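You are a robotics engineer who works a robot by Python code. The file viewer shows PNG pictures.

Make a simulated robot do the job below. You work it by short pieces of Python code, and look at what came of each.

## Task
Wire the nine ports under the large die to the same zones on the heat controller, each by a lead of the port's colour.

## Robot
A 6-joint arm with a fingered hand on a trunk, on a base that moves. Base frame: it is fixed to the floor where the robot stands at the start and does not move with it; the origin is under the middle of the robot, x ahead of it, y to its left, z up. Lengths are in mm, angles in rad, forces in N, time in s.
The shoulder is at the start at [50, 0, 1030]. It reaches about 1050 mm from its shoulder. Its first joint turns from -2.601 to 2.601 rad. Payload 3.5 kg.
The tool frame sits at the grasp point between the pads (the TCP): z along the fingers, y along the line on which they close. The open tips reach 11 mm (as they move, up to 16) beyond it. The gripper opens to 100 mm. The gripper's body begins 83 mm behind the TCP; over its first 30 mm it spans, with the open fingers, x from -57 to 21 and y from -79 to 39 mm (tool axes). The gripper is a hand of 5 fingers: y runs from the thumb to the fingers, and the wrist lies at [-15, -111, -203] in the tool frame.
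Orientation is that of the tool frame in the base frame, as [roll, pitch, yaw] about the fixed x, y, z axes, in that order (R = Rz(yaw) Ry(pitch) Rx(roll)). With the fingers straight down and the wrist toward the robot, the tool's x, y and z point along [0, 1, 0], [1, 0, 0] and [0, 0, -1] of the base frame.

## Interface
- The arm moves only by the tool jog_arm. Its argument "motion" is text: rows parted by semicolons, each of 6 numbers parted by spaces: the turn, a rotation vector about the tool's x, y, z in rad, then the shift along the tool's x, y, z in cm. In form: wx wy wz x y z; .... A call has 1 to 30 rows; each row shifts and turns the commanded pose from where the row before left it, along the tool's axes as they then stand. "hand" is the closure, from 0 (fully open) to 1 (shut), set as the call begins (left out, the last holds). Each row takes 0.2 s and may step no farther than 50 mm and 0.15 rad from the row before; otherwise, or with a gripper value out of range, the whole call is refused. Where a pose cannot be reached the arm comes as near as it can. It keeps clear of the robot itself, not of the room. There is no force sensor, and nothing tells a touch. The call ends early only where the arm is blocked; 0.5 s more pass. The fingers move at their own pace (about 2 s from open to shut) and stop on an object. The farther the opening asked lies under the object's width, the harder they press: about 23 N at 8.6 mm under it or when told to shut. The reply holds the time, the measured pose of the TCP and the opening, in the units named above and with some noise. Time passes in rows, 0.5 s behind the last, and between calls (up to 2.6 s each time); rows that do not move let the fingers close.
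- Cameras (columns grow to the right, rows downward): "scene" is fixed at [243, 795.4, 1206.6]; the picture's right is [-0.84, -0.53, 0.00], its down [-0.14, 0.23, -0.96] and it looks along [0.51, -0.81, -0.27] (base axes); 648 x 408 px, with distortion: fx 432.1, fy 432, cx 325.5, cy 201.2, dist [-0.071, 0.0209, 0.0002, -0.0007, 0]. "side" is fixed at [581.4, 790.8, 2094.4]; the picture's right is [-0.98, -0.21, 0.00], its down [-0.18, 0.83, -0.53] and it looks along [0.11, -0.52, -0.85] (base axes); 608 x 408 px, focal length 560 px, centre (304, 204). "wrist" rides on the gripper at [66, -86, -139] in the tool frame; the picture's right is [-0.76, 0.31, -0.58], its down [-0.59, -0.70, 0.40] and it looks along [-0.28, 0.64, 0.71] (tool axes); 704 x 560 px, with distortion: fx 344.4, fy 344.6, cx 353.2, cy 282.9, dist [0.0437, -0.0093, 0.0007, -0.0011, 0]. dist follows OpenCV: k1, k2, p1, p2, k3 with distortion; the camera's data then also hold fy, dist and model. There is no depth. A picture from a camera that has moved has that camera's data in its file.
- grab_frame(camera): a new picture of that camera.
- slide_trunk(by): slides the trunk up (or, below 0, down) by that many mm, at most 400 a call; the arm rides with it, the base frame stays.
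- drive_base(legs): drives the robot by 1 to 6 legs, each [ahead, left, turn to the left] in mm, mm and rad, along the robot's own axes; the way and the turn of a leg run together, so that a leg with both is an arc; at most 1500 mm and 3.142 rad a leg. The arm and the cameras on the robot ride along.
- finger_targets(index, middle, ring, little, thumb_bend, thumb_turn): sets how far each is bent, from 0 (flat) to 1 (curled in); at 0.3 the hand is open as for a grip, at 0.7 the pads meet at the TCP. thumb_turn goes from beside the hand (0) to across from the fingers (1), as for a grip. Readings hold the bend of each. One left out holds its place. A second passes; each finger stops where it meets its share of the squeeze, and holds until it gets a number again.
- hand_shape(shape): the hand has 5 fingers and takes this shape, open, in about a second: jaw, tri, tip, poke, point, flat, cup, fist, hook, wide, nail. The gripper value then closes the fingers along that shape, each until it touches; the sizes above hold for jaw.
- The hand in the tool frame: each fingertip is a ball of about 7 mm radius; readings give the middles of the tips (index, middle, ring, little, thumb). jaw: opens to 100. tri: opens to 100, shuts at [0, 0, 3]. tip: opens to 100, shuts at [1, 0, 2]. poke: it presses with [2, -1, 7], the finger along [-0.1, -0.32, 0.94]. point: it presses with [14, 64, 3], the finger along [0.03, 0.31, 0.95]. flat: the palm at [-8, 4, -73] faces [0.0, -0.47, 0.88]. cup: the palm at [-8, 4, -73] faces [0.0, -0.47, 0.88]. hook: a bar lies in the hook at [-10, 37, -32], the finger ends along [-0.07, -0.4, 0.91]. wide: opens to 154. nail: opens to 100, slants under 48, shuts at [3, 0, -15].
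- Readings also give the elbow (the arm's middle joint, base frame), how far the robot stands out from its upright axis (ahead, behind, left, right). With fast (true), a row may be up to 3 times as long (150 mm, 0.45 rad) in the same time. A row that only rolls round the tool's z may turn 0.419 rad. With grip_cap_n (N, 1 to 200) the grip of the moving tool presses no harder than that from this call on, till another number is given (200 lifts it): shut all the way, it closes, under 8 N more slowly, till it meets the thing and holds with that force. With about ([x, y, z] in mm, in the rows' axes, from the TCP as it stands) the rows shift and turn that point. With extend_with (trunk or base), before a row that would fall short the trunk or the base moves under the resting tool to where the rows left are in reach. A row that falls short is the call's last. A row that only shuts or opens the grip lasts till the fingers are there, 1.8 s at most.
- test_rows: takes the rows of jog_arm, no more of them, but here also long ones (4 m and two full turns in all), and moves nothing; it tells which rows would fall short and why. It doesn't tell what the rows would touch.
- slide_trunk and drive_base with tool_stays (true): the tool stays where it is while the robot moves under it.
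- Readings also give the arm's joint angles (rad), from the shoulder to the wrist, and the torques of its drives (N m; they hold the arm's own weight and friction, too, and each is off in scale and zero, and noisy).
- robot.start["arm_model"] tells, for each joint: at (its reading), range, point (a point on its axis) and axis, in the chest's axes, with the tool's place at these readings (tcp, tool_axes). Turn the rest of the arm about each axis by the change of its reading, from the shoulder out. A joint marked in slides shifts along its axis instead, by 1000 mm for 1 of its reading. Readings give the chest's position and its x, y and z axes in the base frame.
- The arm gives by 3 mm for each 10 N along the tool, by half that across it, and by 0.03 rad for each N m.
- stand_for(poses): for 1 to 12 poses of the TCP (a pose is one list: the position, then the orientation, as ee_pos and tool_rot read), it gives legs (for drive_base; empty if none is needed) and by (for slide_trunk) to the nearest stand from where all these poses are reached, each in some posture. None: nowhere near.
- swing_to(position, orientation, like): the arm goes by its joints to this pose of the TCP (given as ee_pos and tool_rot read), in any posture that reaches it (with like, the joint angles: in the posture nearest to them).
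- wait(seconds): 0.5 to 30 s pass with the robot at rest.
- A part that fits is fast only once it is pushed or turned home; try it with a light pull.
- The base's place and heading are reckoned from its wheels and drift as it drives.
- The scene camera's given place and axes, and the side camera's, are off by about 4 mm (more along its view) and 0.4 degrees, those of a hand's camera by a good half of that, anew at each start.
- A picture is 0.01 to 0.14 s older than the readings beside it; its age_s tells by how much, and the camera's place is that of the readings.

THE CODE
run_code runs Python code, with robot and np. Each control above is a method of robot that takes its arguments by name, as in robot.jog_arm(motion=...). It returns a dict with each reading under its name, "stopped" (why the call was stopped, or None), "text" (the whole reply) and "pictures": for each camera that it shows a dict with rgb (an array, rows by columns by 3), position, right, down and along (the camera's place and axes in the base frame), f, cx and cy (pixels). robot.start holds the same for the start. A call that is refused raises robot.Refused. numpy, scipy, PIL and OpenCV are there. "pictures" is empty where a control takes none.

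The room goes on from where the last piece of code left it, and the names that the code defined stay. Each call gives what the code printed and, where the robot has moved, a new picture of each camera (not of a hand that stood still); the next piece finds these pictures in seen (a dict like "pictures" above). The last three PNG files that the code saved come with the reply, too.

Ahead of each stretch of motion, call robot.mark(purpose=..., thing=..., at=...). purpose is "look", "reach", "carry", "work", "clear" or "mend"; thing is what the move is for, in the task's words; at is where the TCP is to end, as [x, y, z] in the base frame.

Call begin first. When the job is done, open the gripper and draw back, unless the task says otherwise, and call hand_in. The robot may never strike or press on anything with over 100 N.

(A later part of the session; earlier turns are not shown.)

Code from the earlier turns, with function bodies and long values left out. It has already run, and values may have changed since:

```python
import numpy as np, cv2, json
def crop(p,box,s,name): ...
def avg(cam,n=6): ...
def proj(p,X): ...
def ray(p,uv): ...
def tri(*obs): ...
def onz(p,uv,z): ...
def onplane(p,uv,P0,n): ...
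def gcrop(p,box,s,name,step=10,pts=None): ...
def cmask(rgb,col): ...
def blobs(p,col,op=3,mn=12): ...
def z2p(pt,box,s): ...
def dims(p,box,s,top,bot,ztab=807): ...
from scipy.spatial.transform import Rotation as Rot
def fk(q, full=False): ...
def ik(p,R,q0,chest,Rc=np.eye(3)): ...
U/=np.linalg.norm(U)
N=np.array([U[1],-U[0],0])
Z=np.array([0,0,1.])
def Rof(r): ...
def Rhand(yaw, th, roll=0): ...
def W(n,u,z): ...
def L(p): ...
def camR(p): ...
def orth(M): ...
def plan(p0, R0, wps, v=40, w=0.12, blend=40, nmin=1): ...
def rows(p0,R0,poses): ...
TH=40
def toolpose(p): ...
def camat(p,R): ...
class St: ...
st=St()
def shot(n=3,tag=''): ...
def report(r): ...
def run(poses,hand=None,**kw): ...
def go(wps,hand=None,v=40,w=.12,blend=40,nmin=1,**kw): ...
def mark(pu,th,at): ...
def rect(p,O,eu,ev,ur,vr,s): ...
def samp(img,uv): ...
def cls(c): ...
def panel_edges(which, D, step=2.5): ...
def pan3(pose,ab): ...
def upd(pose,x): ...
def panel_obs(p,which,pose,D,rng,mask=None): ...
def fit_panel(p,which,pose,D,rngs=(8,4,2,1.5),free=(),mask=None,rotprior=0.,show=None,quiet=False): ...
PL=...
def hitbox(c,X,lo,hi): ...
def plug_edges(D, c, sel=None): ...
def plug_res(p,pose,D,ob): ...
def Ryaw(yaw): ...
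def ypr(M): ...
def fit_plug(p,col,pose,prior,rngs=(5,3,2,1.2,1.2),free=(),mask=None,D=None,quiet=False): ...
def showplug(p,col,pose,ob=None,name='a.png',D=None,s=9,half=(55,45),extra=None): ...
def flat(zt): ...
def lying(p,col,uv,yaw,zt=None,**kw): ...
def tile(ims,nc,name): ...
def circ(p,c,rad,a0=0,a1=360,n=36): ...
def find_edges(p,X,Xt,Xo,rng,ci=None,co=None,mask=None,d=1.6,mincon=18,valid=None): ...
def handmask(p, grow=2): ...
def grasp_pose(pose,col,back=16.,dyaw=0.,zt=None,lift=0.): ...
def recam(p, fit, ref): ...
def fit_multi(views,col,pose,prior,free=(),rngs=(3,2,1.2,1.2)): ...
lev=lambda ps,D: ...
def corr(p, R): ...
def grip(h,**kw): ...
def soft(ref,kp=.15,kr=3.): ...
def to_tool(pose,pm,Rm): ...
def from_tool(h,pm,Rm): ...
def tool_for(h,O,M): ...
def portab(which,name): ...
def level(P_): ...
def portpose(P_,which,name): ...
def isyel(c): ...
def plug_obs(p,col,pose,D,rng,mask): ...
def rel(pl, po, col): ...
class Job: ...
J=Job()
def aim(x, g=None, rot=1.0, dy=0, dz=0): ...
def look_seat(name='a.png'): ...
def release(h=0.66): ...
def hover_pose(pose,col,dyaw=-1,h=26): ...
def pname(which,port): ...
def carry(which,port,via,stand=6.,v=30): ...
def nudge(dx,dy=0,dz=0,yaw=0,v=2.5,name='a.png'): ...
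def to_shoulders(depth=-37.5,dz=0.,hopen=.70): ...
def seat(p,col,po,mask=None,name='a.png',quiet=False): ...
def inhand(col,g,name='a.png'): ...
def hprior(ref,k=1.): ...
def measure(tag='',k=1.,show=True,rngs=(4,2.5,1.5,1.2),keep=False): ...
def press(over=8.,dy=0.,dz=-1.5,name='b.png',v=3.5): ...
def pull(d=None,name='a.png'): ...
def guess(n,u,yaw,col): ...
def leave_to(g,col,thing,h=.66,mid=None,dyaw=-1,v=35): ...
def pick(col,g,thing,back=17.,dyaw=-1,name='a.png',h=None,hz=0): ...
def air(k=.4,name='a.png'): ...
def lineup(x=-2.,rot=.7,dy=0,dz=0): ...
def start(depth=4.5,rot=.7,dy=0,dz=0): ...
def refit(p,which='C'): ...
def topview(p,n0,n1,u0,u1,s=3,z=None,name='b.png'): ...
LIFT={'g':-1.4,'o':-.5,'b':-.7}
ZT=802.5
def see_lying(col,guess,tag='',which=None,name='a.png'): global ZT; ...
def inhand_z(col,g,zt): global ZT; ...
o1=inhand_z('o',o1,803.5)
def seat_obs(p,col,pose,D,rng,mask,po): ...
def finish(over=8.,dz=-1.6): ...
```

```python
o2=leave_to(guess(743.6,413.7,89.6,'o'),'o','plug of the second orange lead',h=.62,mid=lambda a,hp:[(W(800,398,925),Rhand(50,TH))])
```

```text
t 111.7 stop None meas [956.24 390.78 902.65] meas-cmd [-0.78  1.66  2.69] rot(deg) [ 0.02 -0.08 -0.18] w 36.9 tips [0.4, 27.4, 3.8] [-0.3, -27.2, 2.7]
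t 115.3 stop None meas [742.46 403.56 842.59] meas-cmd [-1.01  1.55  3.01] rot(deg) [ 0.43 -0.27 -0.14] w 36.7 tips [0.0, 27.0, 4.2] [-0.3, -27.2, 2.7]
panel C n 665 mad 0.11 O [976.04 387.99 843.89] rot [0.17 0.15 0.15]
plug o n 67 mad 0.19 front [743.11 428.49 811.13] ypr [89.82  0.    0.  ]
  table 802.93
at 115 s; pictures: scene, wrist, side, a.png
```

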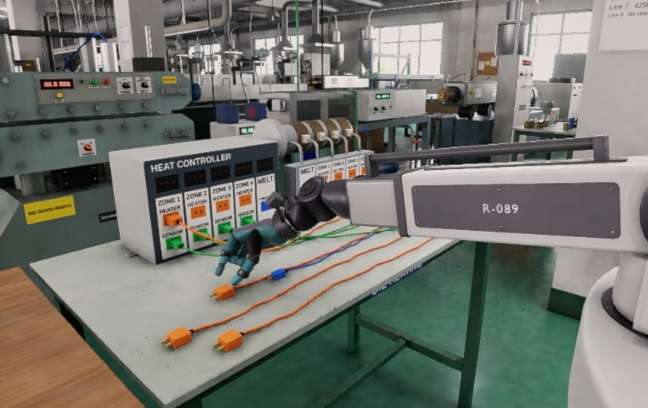

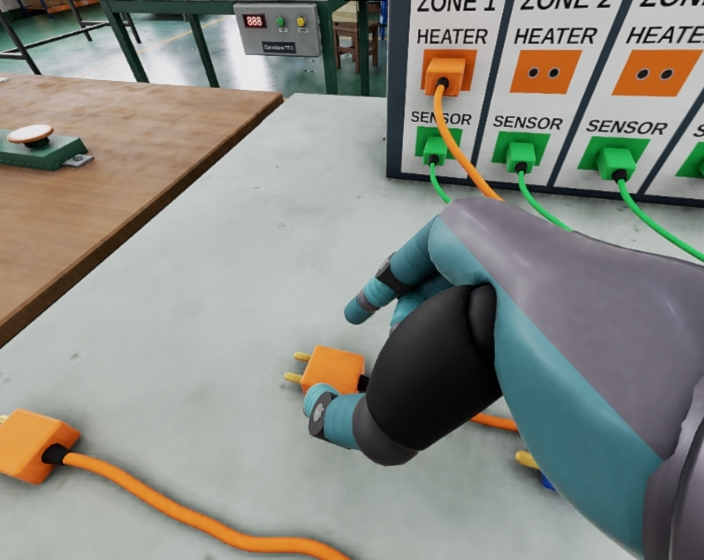

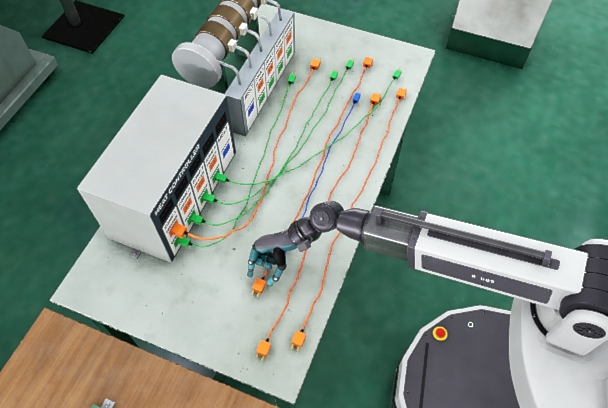

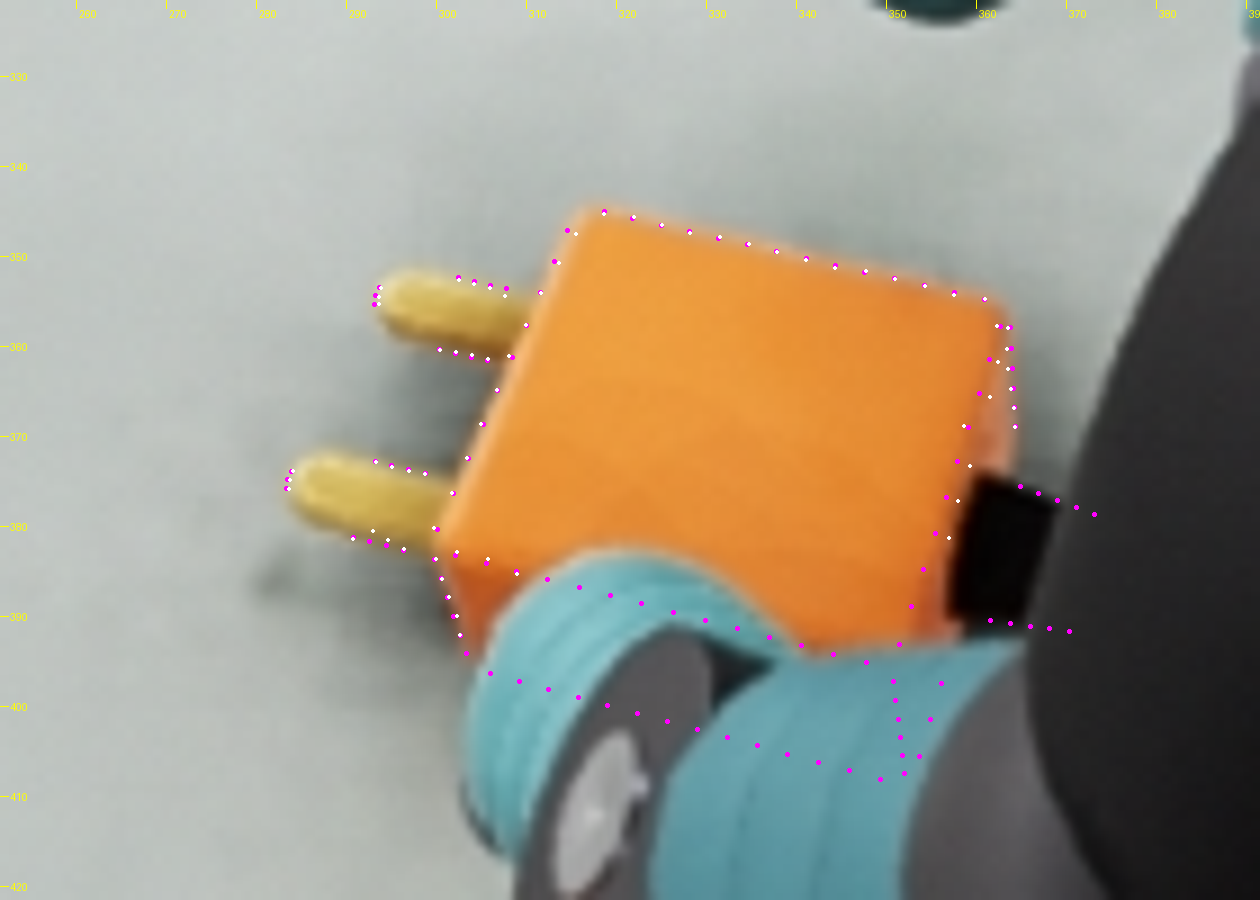

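```python
def held(): 
    t=st.r['fingertips'];d=t[0][1]-t[4][1];print('  tip distance %.1f'%d);return abs(d-(PL[J.col]['W']+10))<4
o2=pick('o',o2,'plug of the second orange lead',name='b.png')
if held(): carry('C','H2',lambda tp,tR:[(st.p+45*Z+5*N,st.R),(W(850,340,920),Rhand(35,TH)),(tp-18*N+5*Z,tR)],stand=7,v=35)
```

```text
t 116.6 stop None meas [742.89 409.5  812.26] meas-cmd [-1.13  2.24  2.76] rot(deg) [ 0.45 -0.17  0.01] w 36.7 tips [0.0, 27.0, 4.2] [0.4, -26.7, 3.3]
t 118.7 stop None meas [743.08 409.61 812.4 ] meas-cmd [-0.93  2.35  2.91] rot(deg) [ 0.41 -0.22  0.01] w 26.3 tips [0.2, 17.9, 3.3] [1.3, -17.6, 2.0]
panel C n 460 mad 0.12 O [976.19 388.48 843.97] rot [0.08 0.13 0.16]
plug o n 80 mad 0.18 front [742.76 428.71 811.06] ypr [91.54  0.    0.  ]
  table 802.86
  plug centre in tool [1.53 0.06 3.03] yaw in hand 2.6
  free fit vs flat [13.08  0.05  0.01] [-0.35  0.9   0.54]
  tips above table [7.1, 8.9]
  tip distance 35.5
t 122.6 stop None meas [938.39 318.91 902.59] meas-cmd [0.21 1.92 1.95] rot(deg) [ 0.36 -0.05  0.29] w 23.5 tips [-0.5, 18.2, 4.3] [1.3, -17.6, 2.0]
panel C n 1114 mad 0.10 O [977.62 389.1  843.31] rot [0.21 0.   0.21]
  tip [-7.24 -0.78  2.25] ypr [-1.22 -3.88  0.23] | free [-7.36  0.23  4.28] [ 0.19 -7.34  0.68] | carried [-7.24  0.02  0.23] n 82
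at 123 s; pictures: scene, wrist, side, b.png, a.png
```

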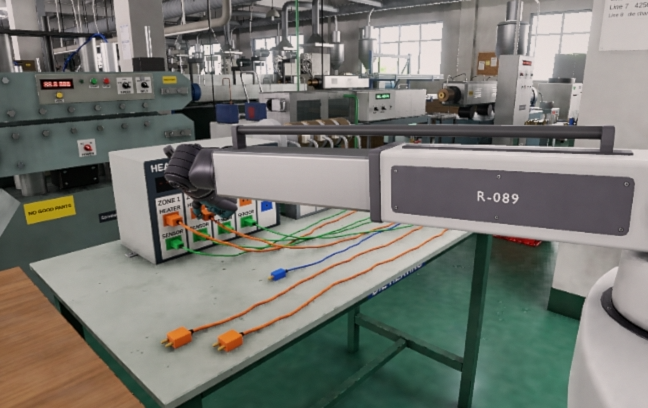

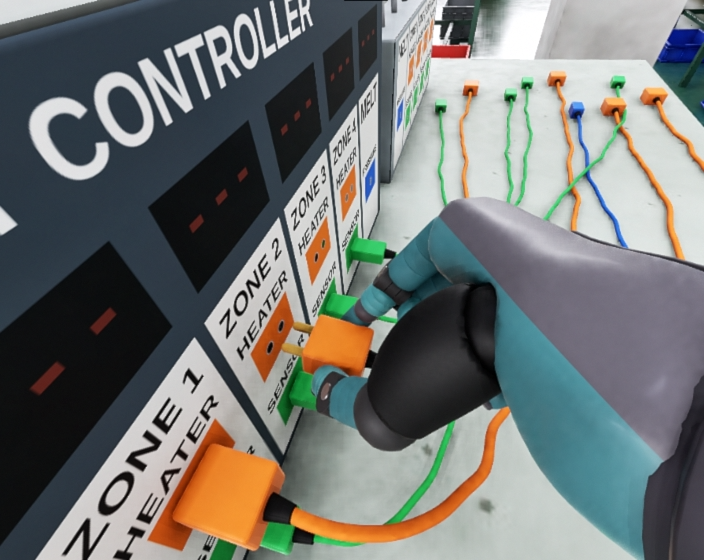

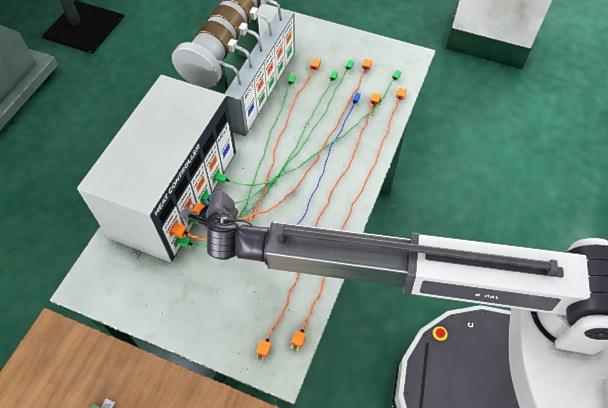

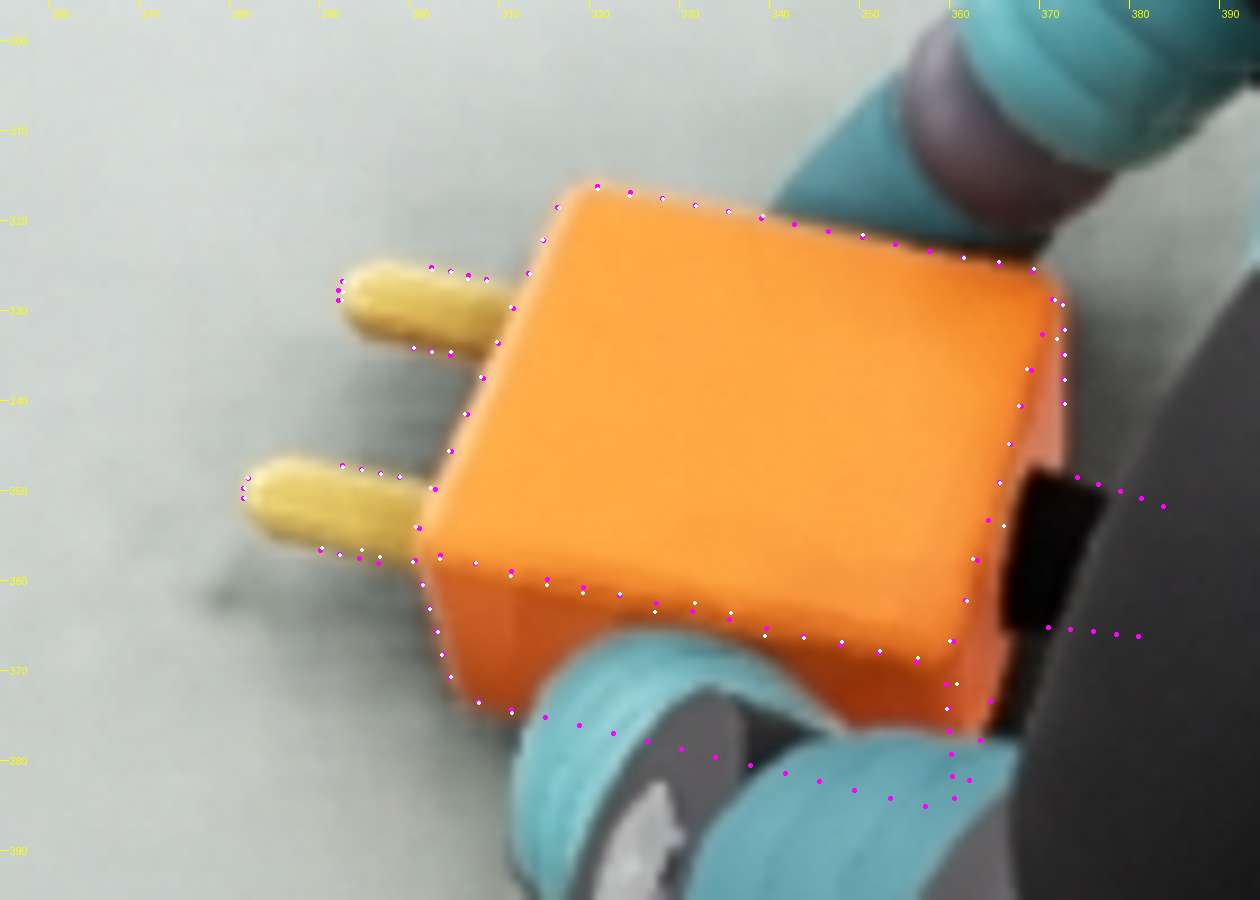

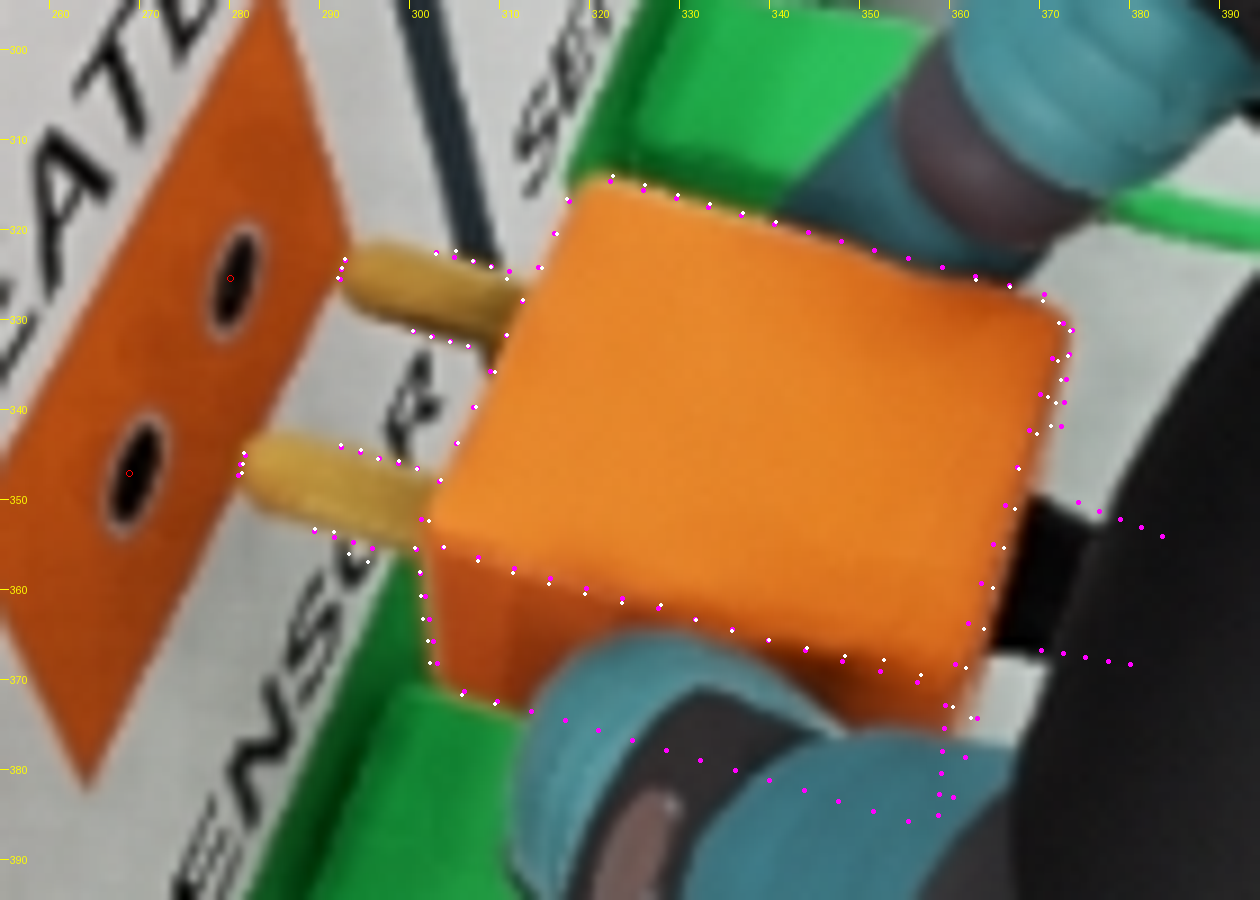

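```python
def hprior(ref,k=1.):
    kp={'g':18,'o':5,'b':10}[J.col]
    def f(ps,D):
        d=ref[1].T@((ps[0]-17*ps[1][:,0])-(ref[0]-17*ref[1][:,0]));w_=Rot.from_matrix(ref[1].T@ps[1]).as_rotvec()
        return k*np.r_[d*[.25,.3,1.0],w_*[16,kp,4]]
    return f
measure(show=False,keep=True)
lineup(-2.5,rot=.85)
```

```text
panel C n 1112 mad 0.10 O [977.62 389.09 843.35] rot [0.22 0.01 0.22]
  tip [-7.27 -0.09  3.67] ypr [-0.14 -6.77  0.37] | free [-7.25 -0.09  3.71] [-0.1  -6.95  0.43] | carried [-7.28  0.06  0.2 ] n 84
t 124.2 stop None meas [942.84 318.88 902.56] meas-cmd [-0.04  1.83  2.35] rot(deg) [ 0.15 -0.18  0.07] w 23.5 tips [-0.5, 18.2, 4.3] [1.3, -17.6, 2.0]
panel C n 978 mad 0.11 O [977.79 389.39 843.79] rot [ 0.13 -0.13  0.21]
  tip [-2.73 -0.14  0.84] ypr [ 0.15 -2.7   0.68] | free [-2.82  0.18  1.35] [ 0.37 -2.74  0.83] | carried [-2.69 -0.51 -0.18] n 79
at 124 s; pictures: scene, wrist, side, a.png
```

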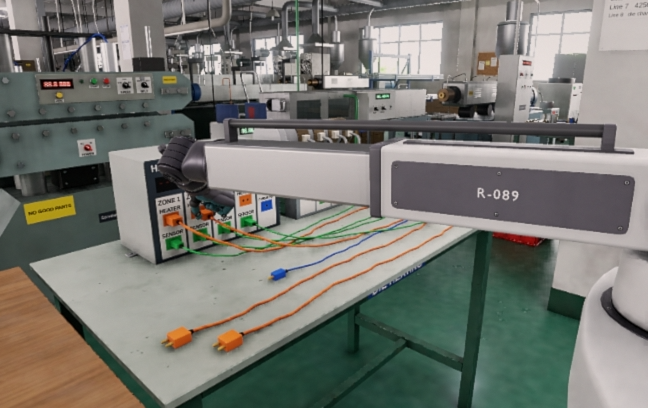

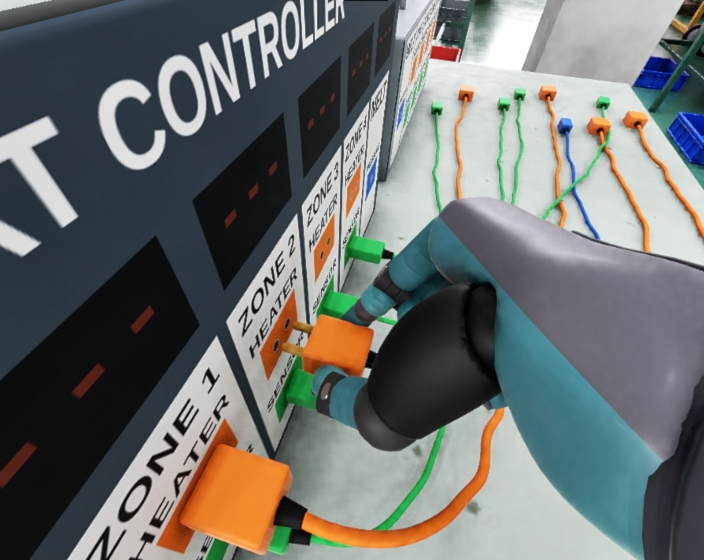

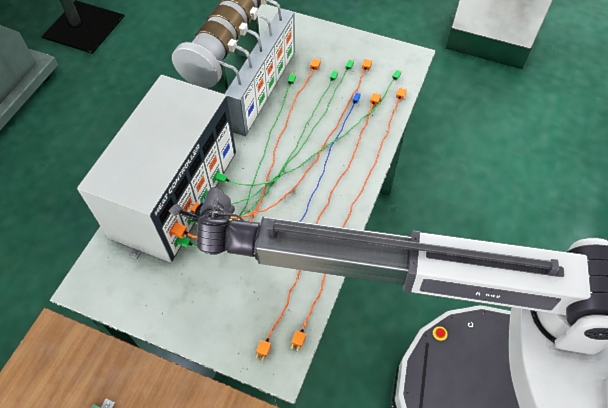

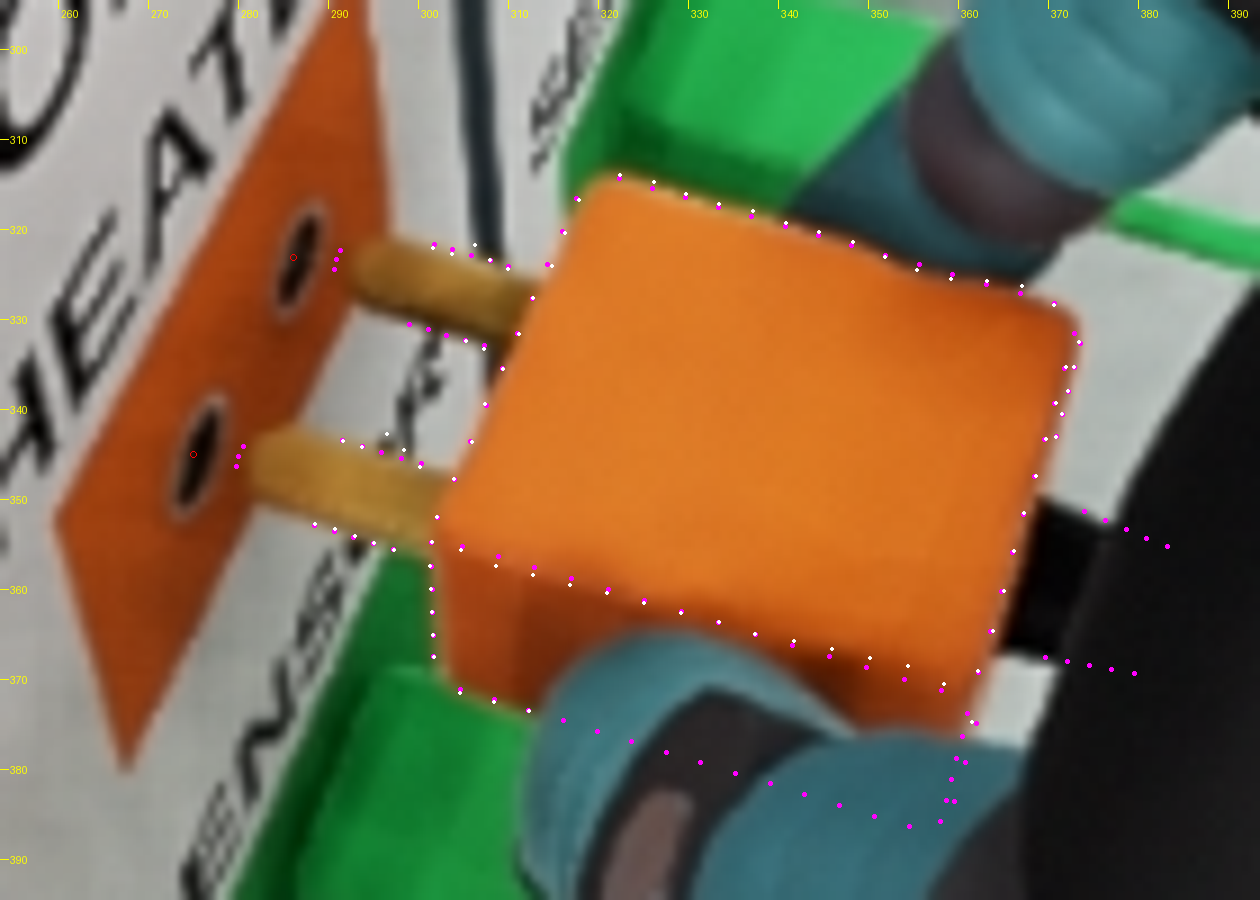

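```python
def entered(): return J.t[0]>1.8 and abs(J.t[1])<1.3 and abs(J.t[2])<1.8
start(depth=5,rot=0,dz=-.2);J.I.save('c.png')
if entered(): finish(dz=-1.0)
```

```text
t 125.8 stop None meas [949.08 317.37 901.31] meas-cmd [-1.54  0.16  2.11] rot(deg) [ 0.1  -0.08  0.03] w 24.0 tips [0.4, 17.8, 2.6] [-0.2, -18.3, 1.9]
[-0.49, 31.94, -1.92, 0.04, -1.04, 0.35, -0.13]
panel C n 879 mad 0.12 O [977.13 388.55 843.73] rot [ 0.11 -0.02  0.2 ]
  tip [ 3.61 -0.01 -0.37] ypr [ 1.27 -2.57 -0.38] | free [ 3.61 -0.01 -0.37] [ 1.27 -2.57 -0.38] | carried [ 4.17 -1.31 -1.38] n 76
t 127.9 stop None meas [961.49 320.33 902.7 ] meas-cmd [-6.71  1.38  4.5 ] rot(deg) [ 0.03 -0.07 -0.22] w 23.1 tips [0.4, 17.8, 2.6] [-0.6, -17.3, 1.9]
  seat gap -0.12 yz [ 0.06 -0.04] ypr [ 0.48 -0.57  0.65] score 40
  hand depth -16.36 torques [-1.18, 31.61, -1.1, 18.51, -0.74, 2.36, 0.04]
t 129.0 stop None meas [958.21 318.39 903.22] meas-cmd [0.31 0.33 4.05] rot(deg) [ 0.01 -0.3   0.18] w 23.0 tips [0.5, 17.6, 3.5] [1.8, -17.2, 2.2]
  seat gap -0.15 yz [ 0.15 -0.1 ] ypr [ 0.37 -1.52  0.79] score 52
  hand depth -19.08 torques [-1.46, 28.36, -1.47, -5.5, -0.18, -0.45, -0.26]
at 129 s; pictures: scene, wrist, side, c.png, b.png, a.png
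```

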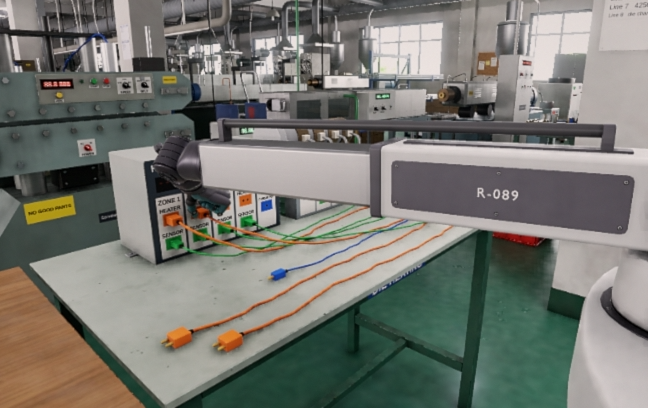

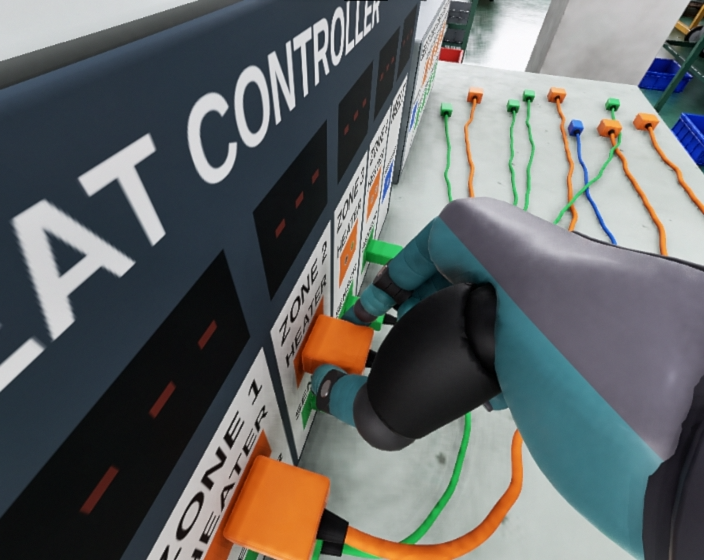

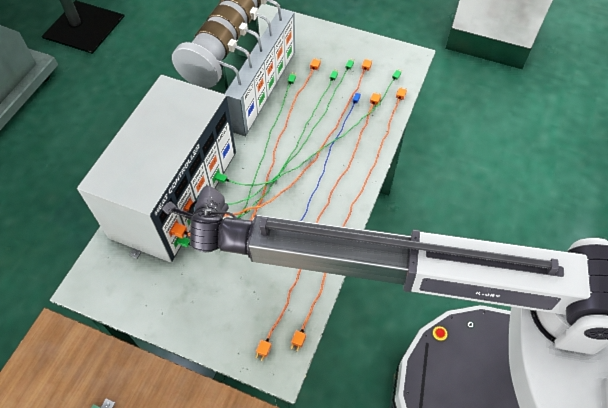

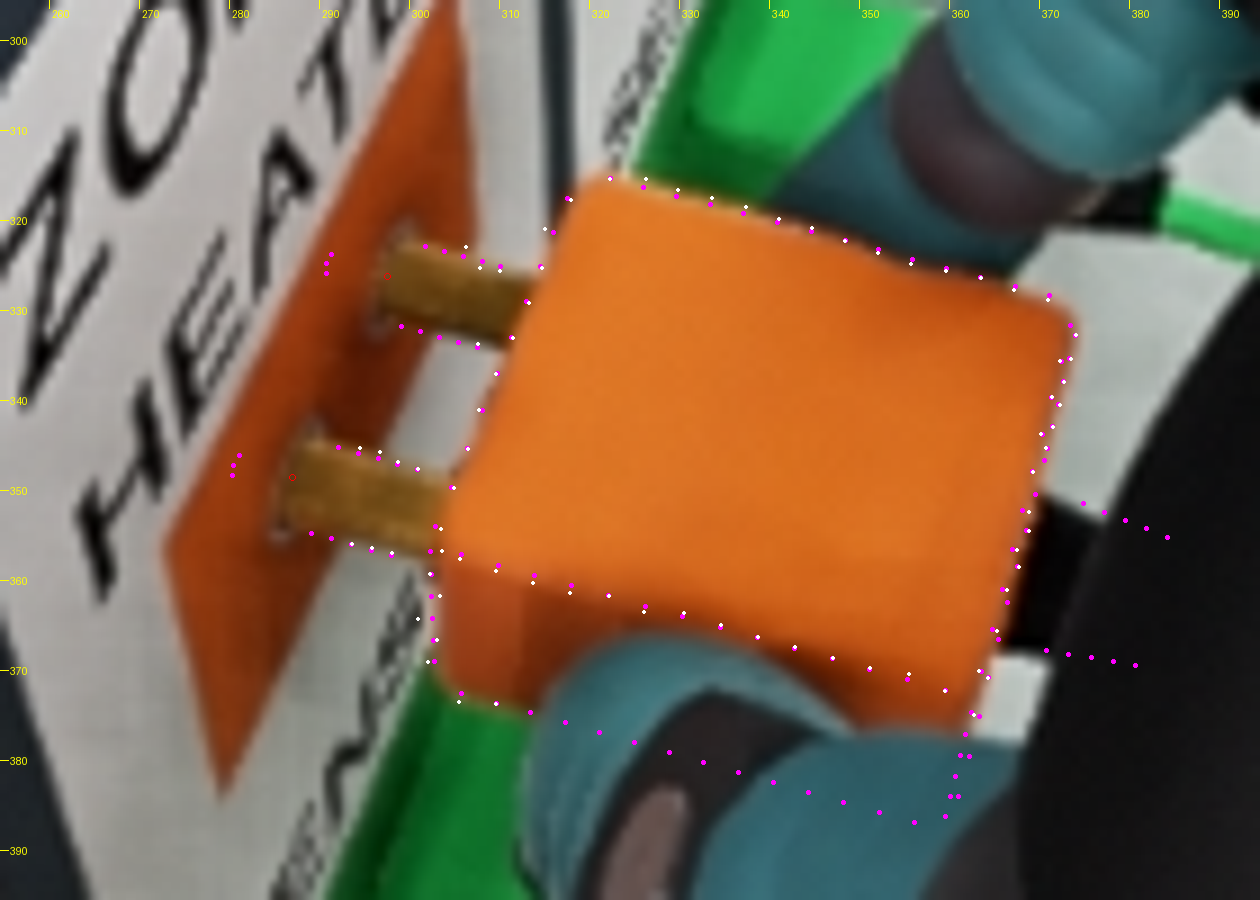

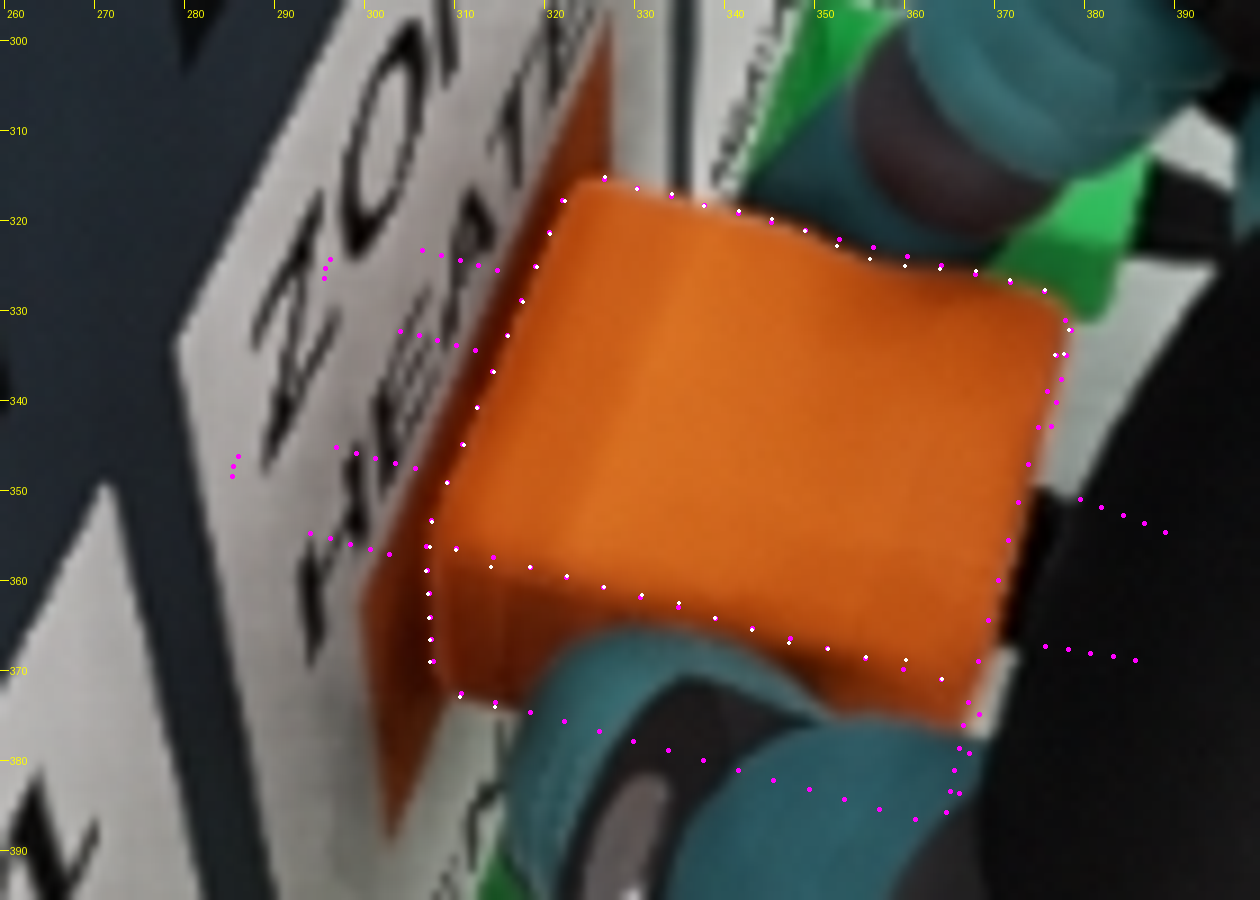

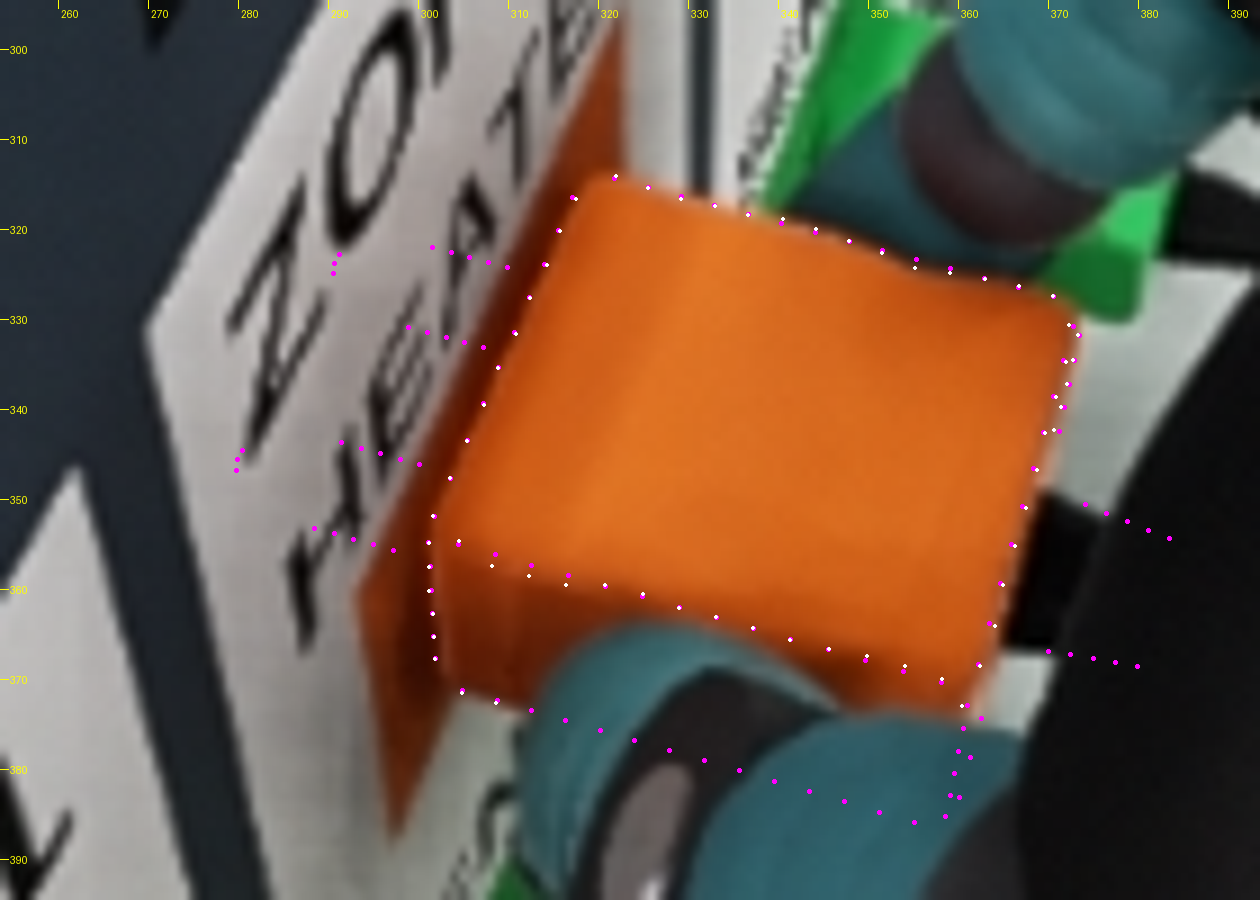

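```python
bL=leave_to(guess(727.8,289,90,'b'),'b','plug of the blue lead',h=.64,mid=lambda a,hp:[(W(790,300,930),Rhand(50,TH))])
```

```text
t 130.5 stop None meas [956.22 318.94 901.74] meas-cmd [-1.69  0.88  2.57] rot(deg) [ 0.22 -0.14  0.03] w 37.5 tips [0.0, 26.4, 4.2] [-0.4, -25.9, 3.1]
t 134.3 stop None meas [728.12 277.01 839.54] meas-cmd [ 0.37 -0.36  0.6 ] rot(deg) [ 0.11 -0.31 -0.21] w 36.9 tips [0.0, 25.9, 4.1] [-0.4, -25.9, 3.1]
panel C n 953 mad 0.11 O [978.26 387.84 842.78] rot [0.05 0.3  0.07]
plug b n 65 mad 0.21 front [728.92 303.13 809.73] ypr [89.76  0.   -0.  ]
  table 802.33
at 134 s; pictures: scene, wrist, side, a.png
```

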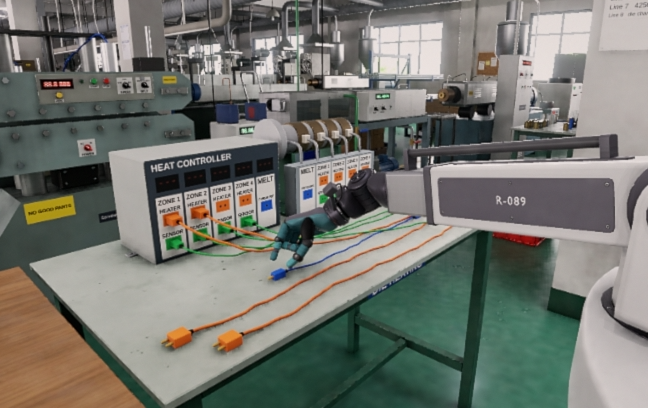

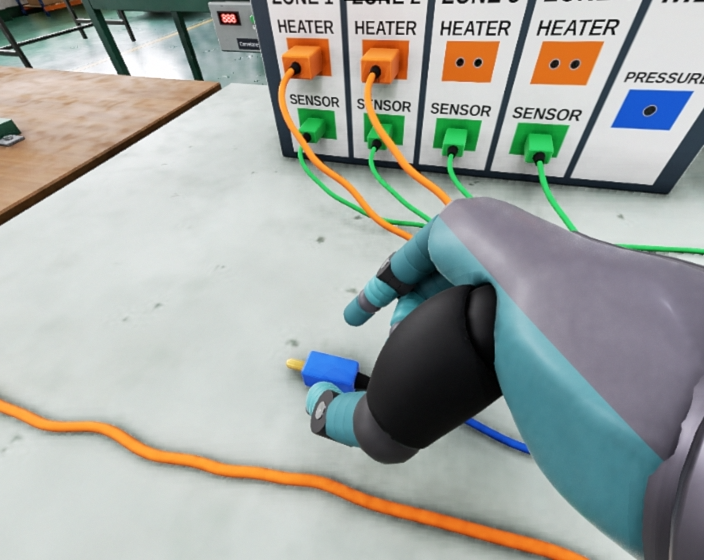

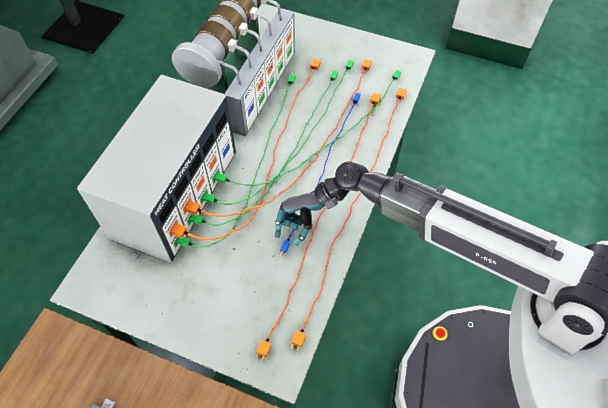

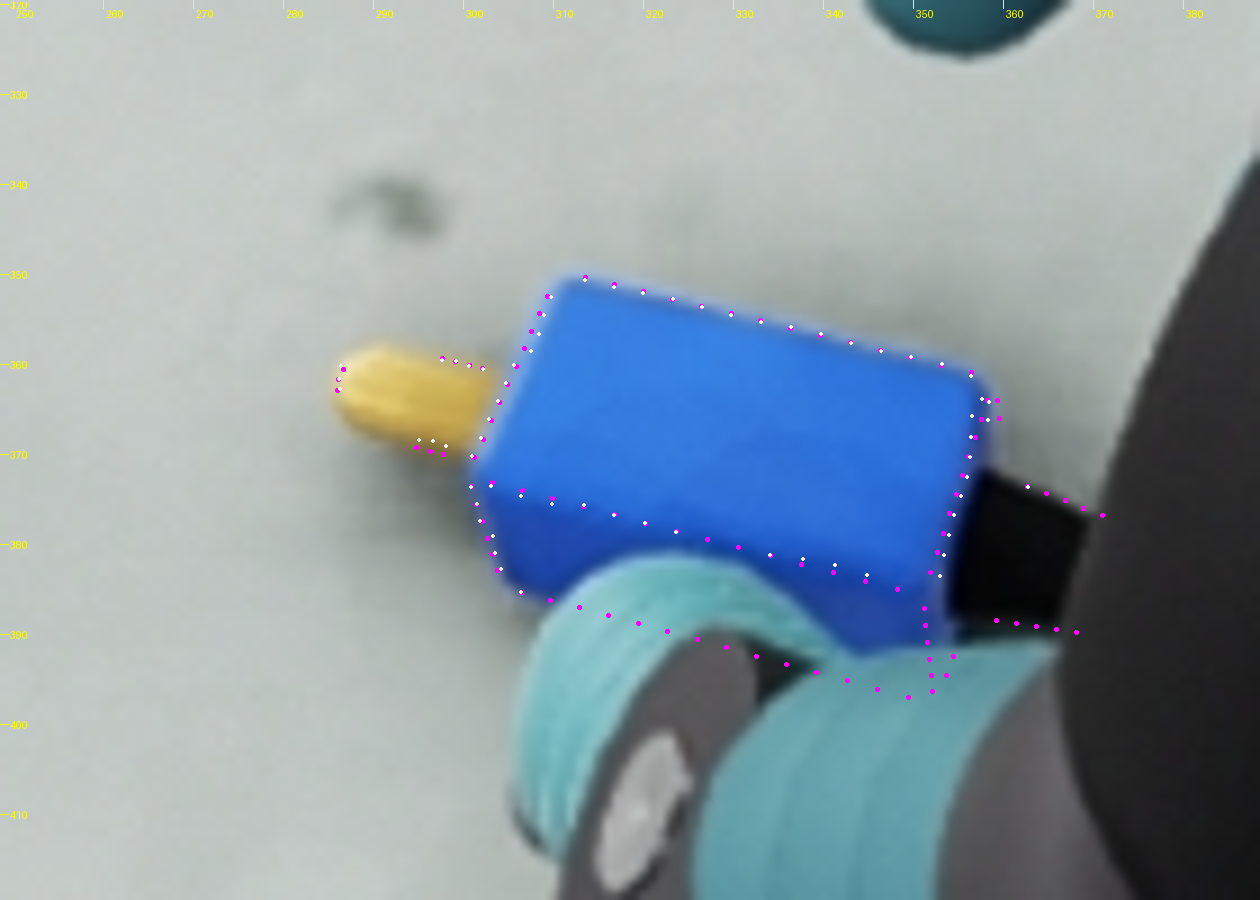

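```python
def pick(col,g,thing,back=17.,dyaw=-1,name='a.png',h=None,hz=0):
    J.col=col;gp,gR=grasp_pose(g,col,back=back,dyaw=dyaw,lift=LIFT[col]+hz);cp,cR=corr(gp,gR);cp[2]=gp[2]-2.4
    mark('reach',thing,gp)
    go([(cp+12*Z,cR),(cp,cR)],v=11,blend=8,hand=h)
    r=robot.jog_arm(motion=';'.join(['0 0 0 0 0 0']*5),hand=1.0);report(r)
    g1_=inhand(col,g,name);pm,Rm=toolpose(J.img)
    print('  tips above table',[round(float((pm+Rm@np.array(r['fingertips'][t]))[2]-ZT),1) for t in(0,4)]);return g1_
bL=pick('b',bL,'plug of the blue lead',name='b.png',h=.70)
if held(): carry('C','M',lambda tp,tR:[(st.p+45*Z-8*U,st.R),(W(840,150,905),Rhand(35,TH)),(tp-20*N+8*Z,tR)],stand=7,v=35)
```

```text
t 135.5 stop None meas [726.34 283.43 811.69] meas-cmd [-2.08 -0.38  2.38] rot(deg) [ 0.09 -0.18 -0.08] w 26.3 tips [-0.6, 22.2, 3.7] [0.5, -23.8, 3.3]
t 138.2 stop None meas [726.98 284.05 811.67] meas-cmd [-1.43  0.24  2.37] rot(deg) [ 0.01 -0.2  -0.14] w 14.5 tips [2.9, 14.8, 2.4] [2.5, -11.2, 3.0]
panel C n 695 mad 0.11 O [976.44 386.93 844.09] rot [0.13 0.18 0.15]
plug b n 60 mad 0.24 front [729.34 302.31 810.39] ypr [89.57  0.    0.  ]
  table 802.99
  plug centre in tool [1.17 2.05 2.51] yaw in hand 0.7
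  free fit vs flat [13.36 -0.32 -0.47] [ 0.08 -0.46  3.5 ]
  tips above table [8.6, 7.9]
  tip distance 26.0
t 142.0 stop None meas [938.58 110.39 872.71] meas-cmd [-0.87  1.52  1.24] rot(deg) [ 0.17 -0.   -0.04] w 10.0 tips [1.4, 14.5, 3.3] [2.5, -11.9, 3.0]
panel C n 492 mad 0.10 O [977.71 388.09 844.29] rot [ 0.11 -0.12  0.16]
  tip [-8.73  1.2  -0.29] ypr [-0.72 -1.98  0.61] | free [-8.08  0.79 -0.94] [ 0.59 -4.16  1.18] | carried [-8.25  0.36 -1.21] n 64
at 142 s; pictures: scene, wrist, side, b.png, a.png
```

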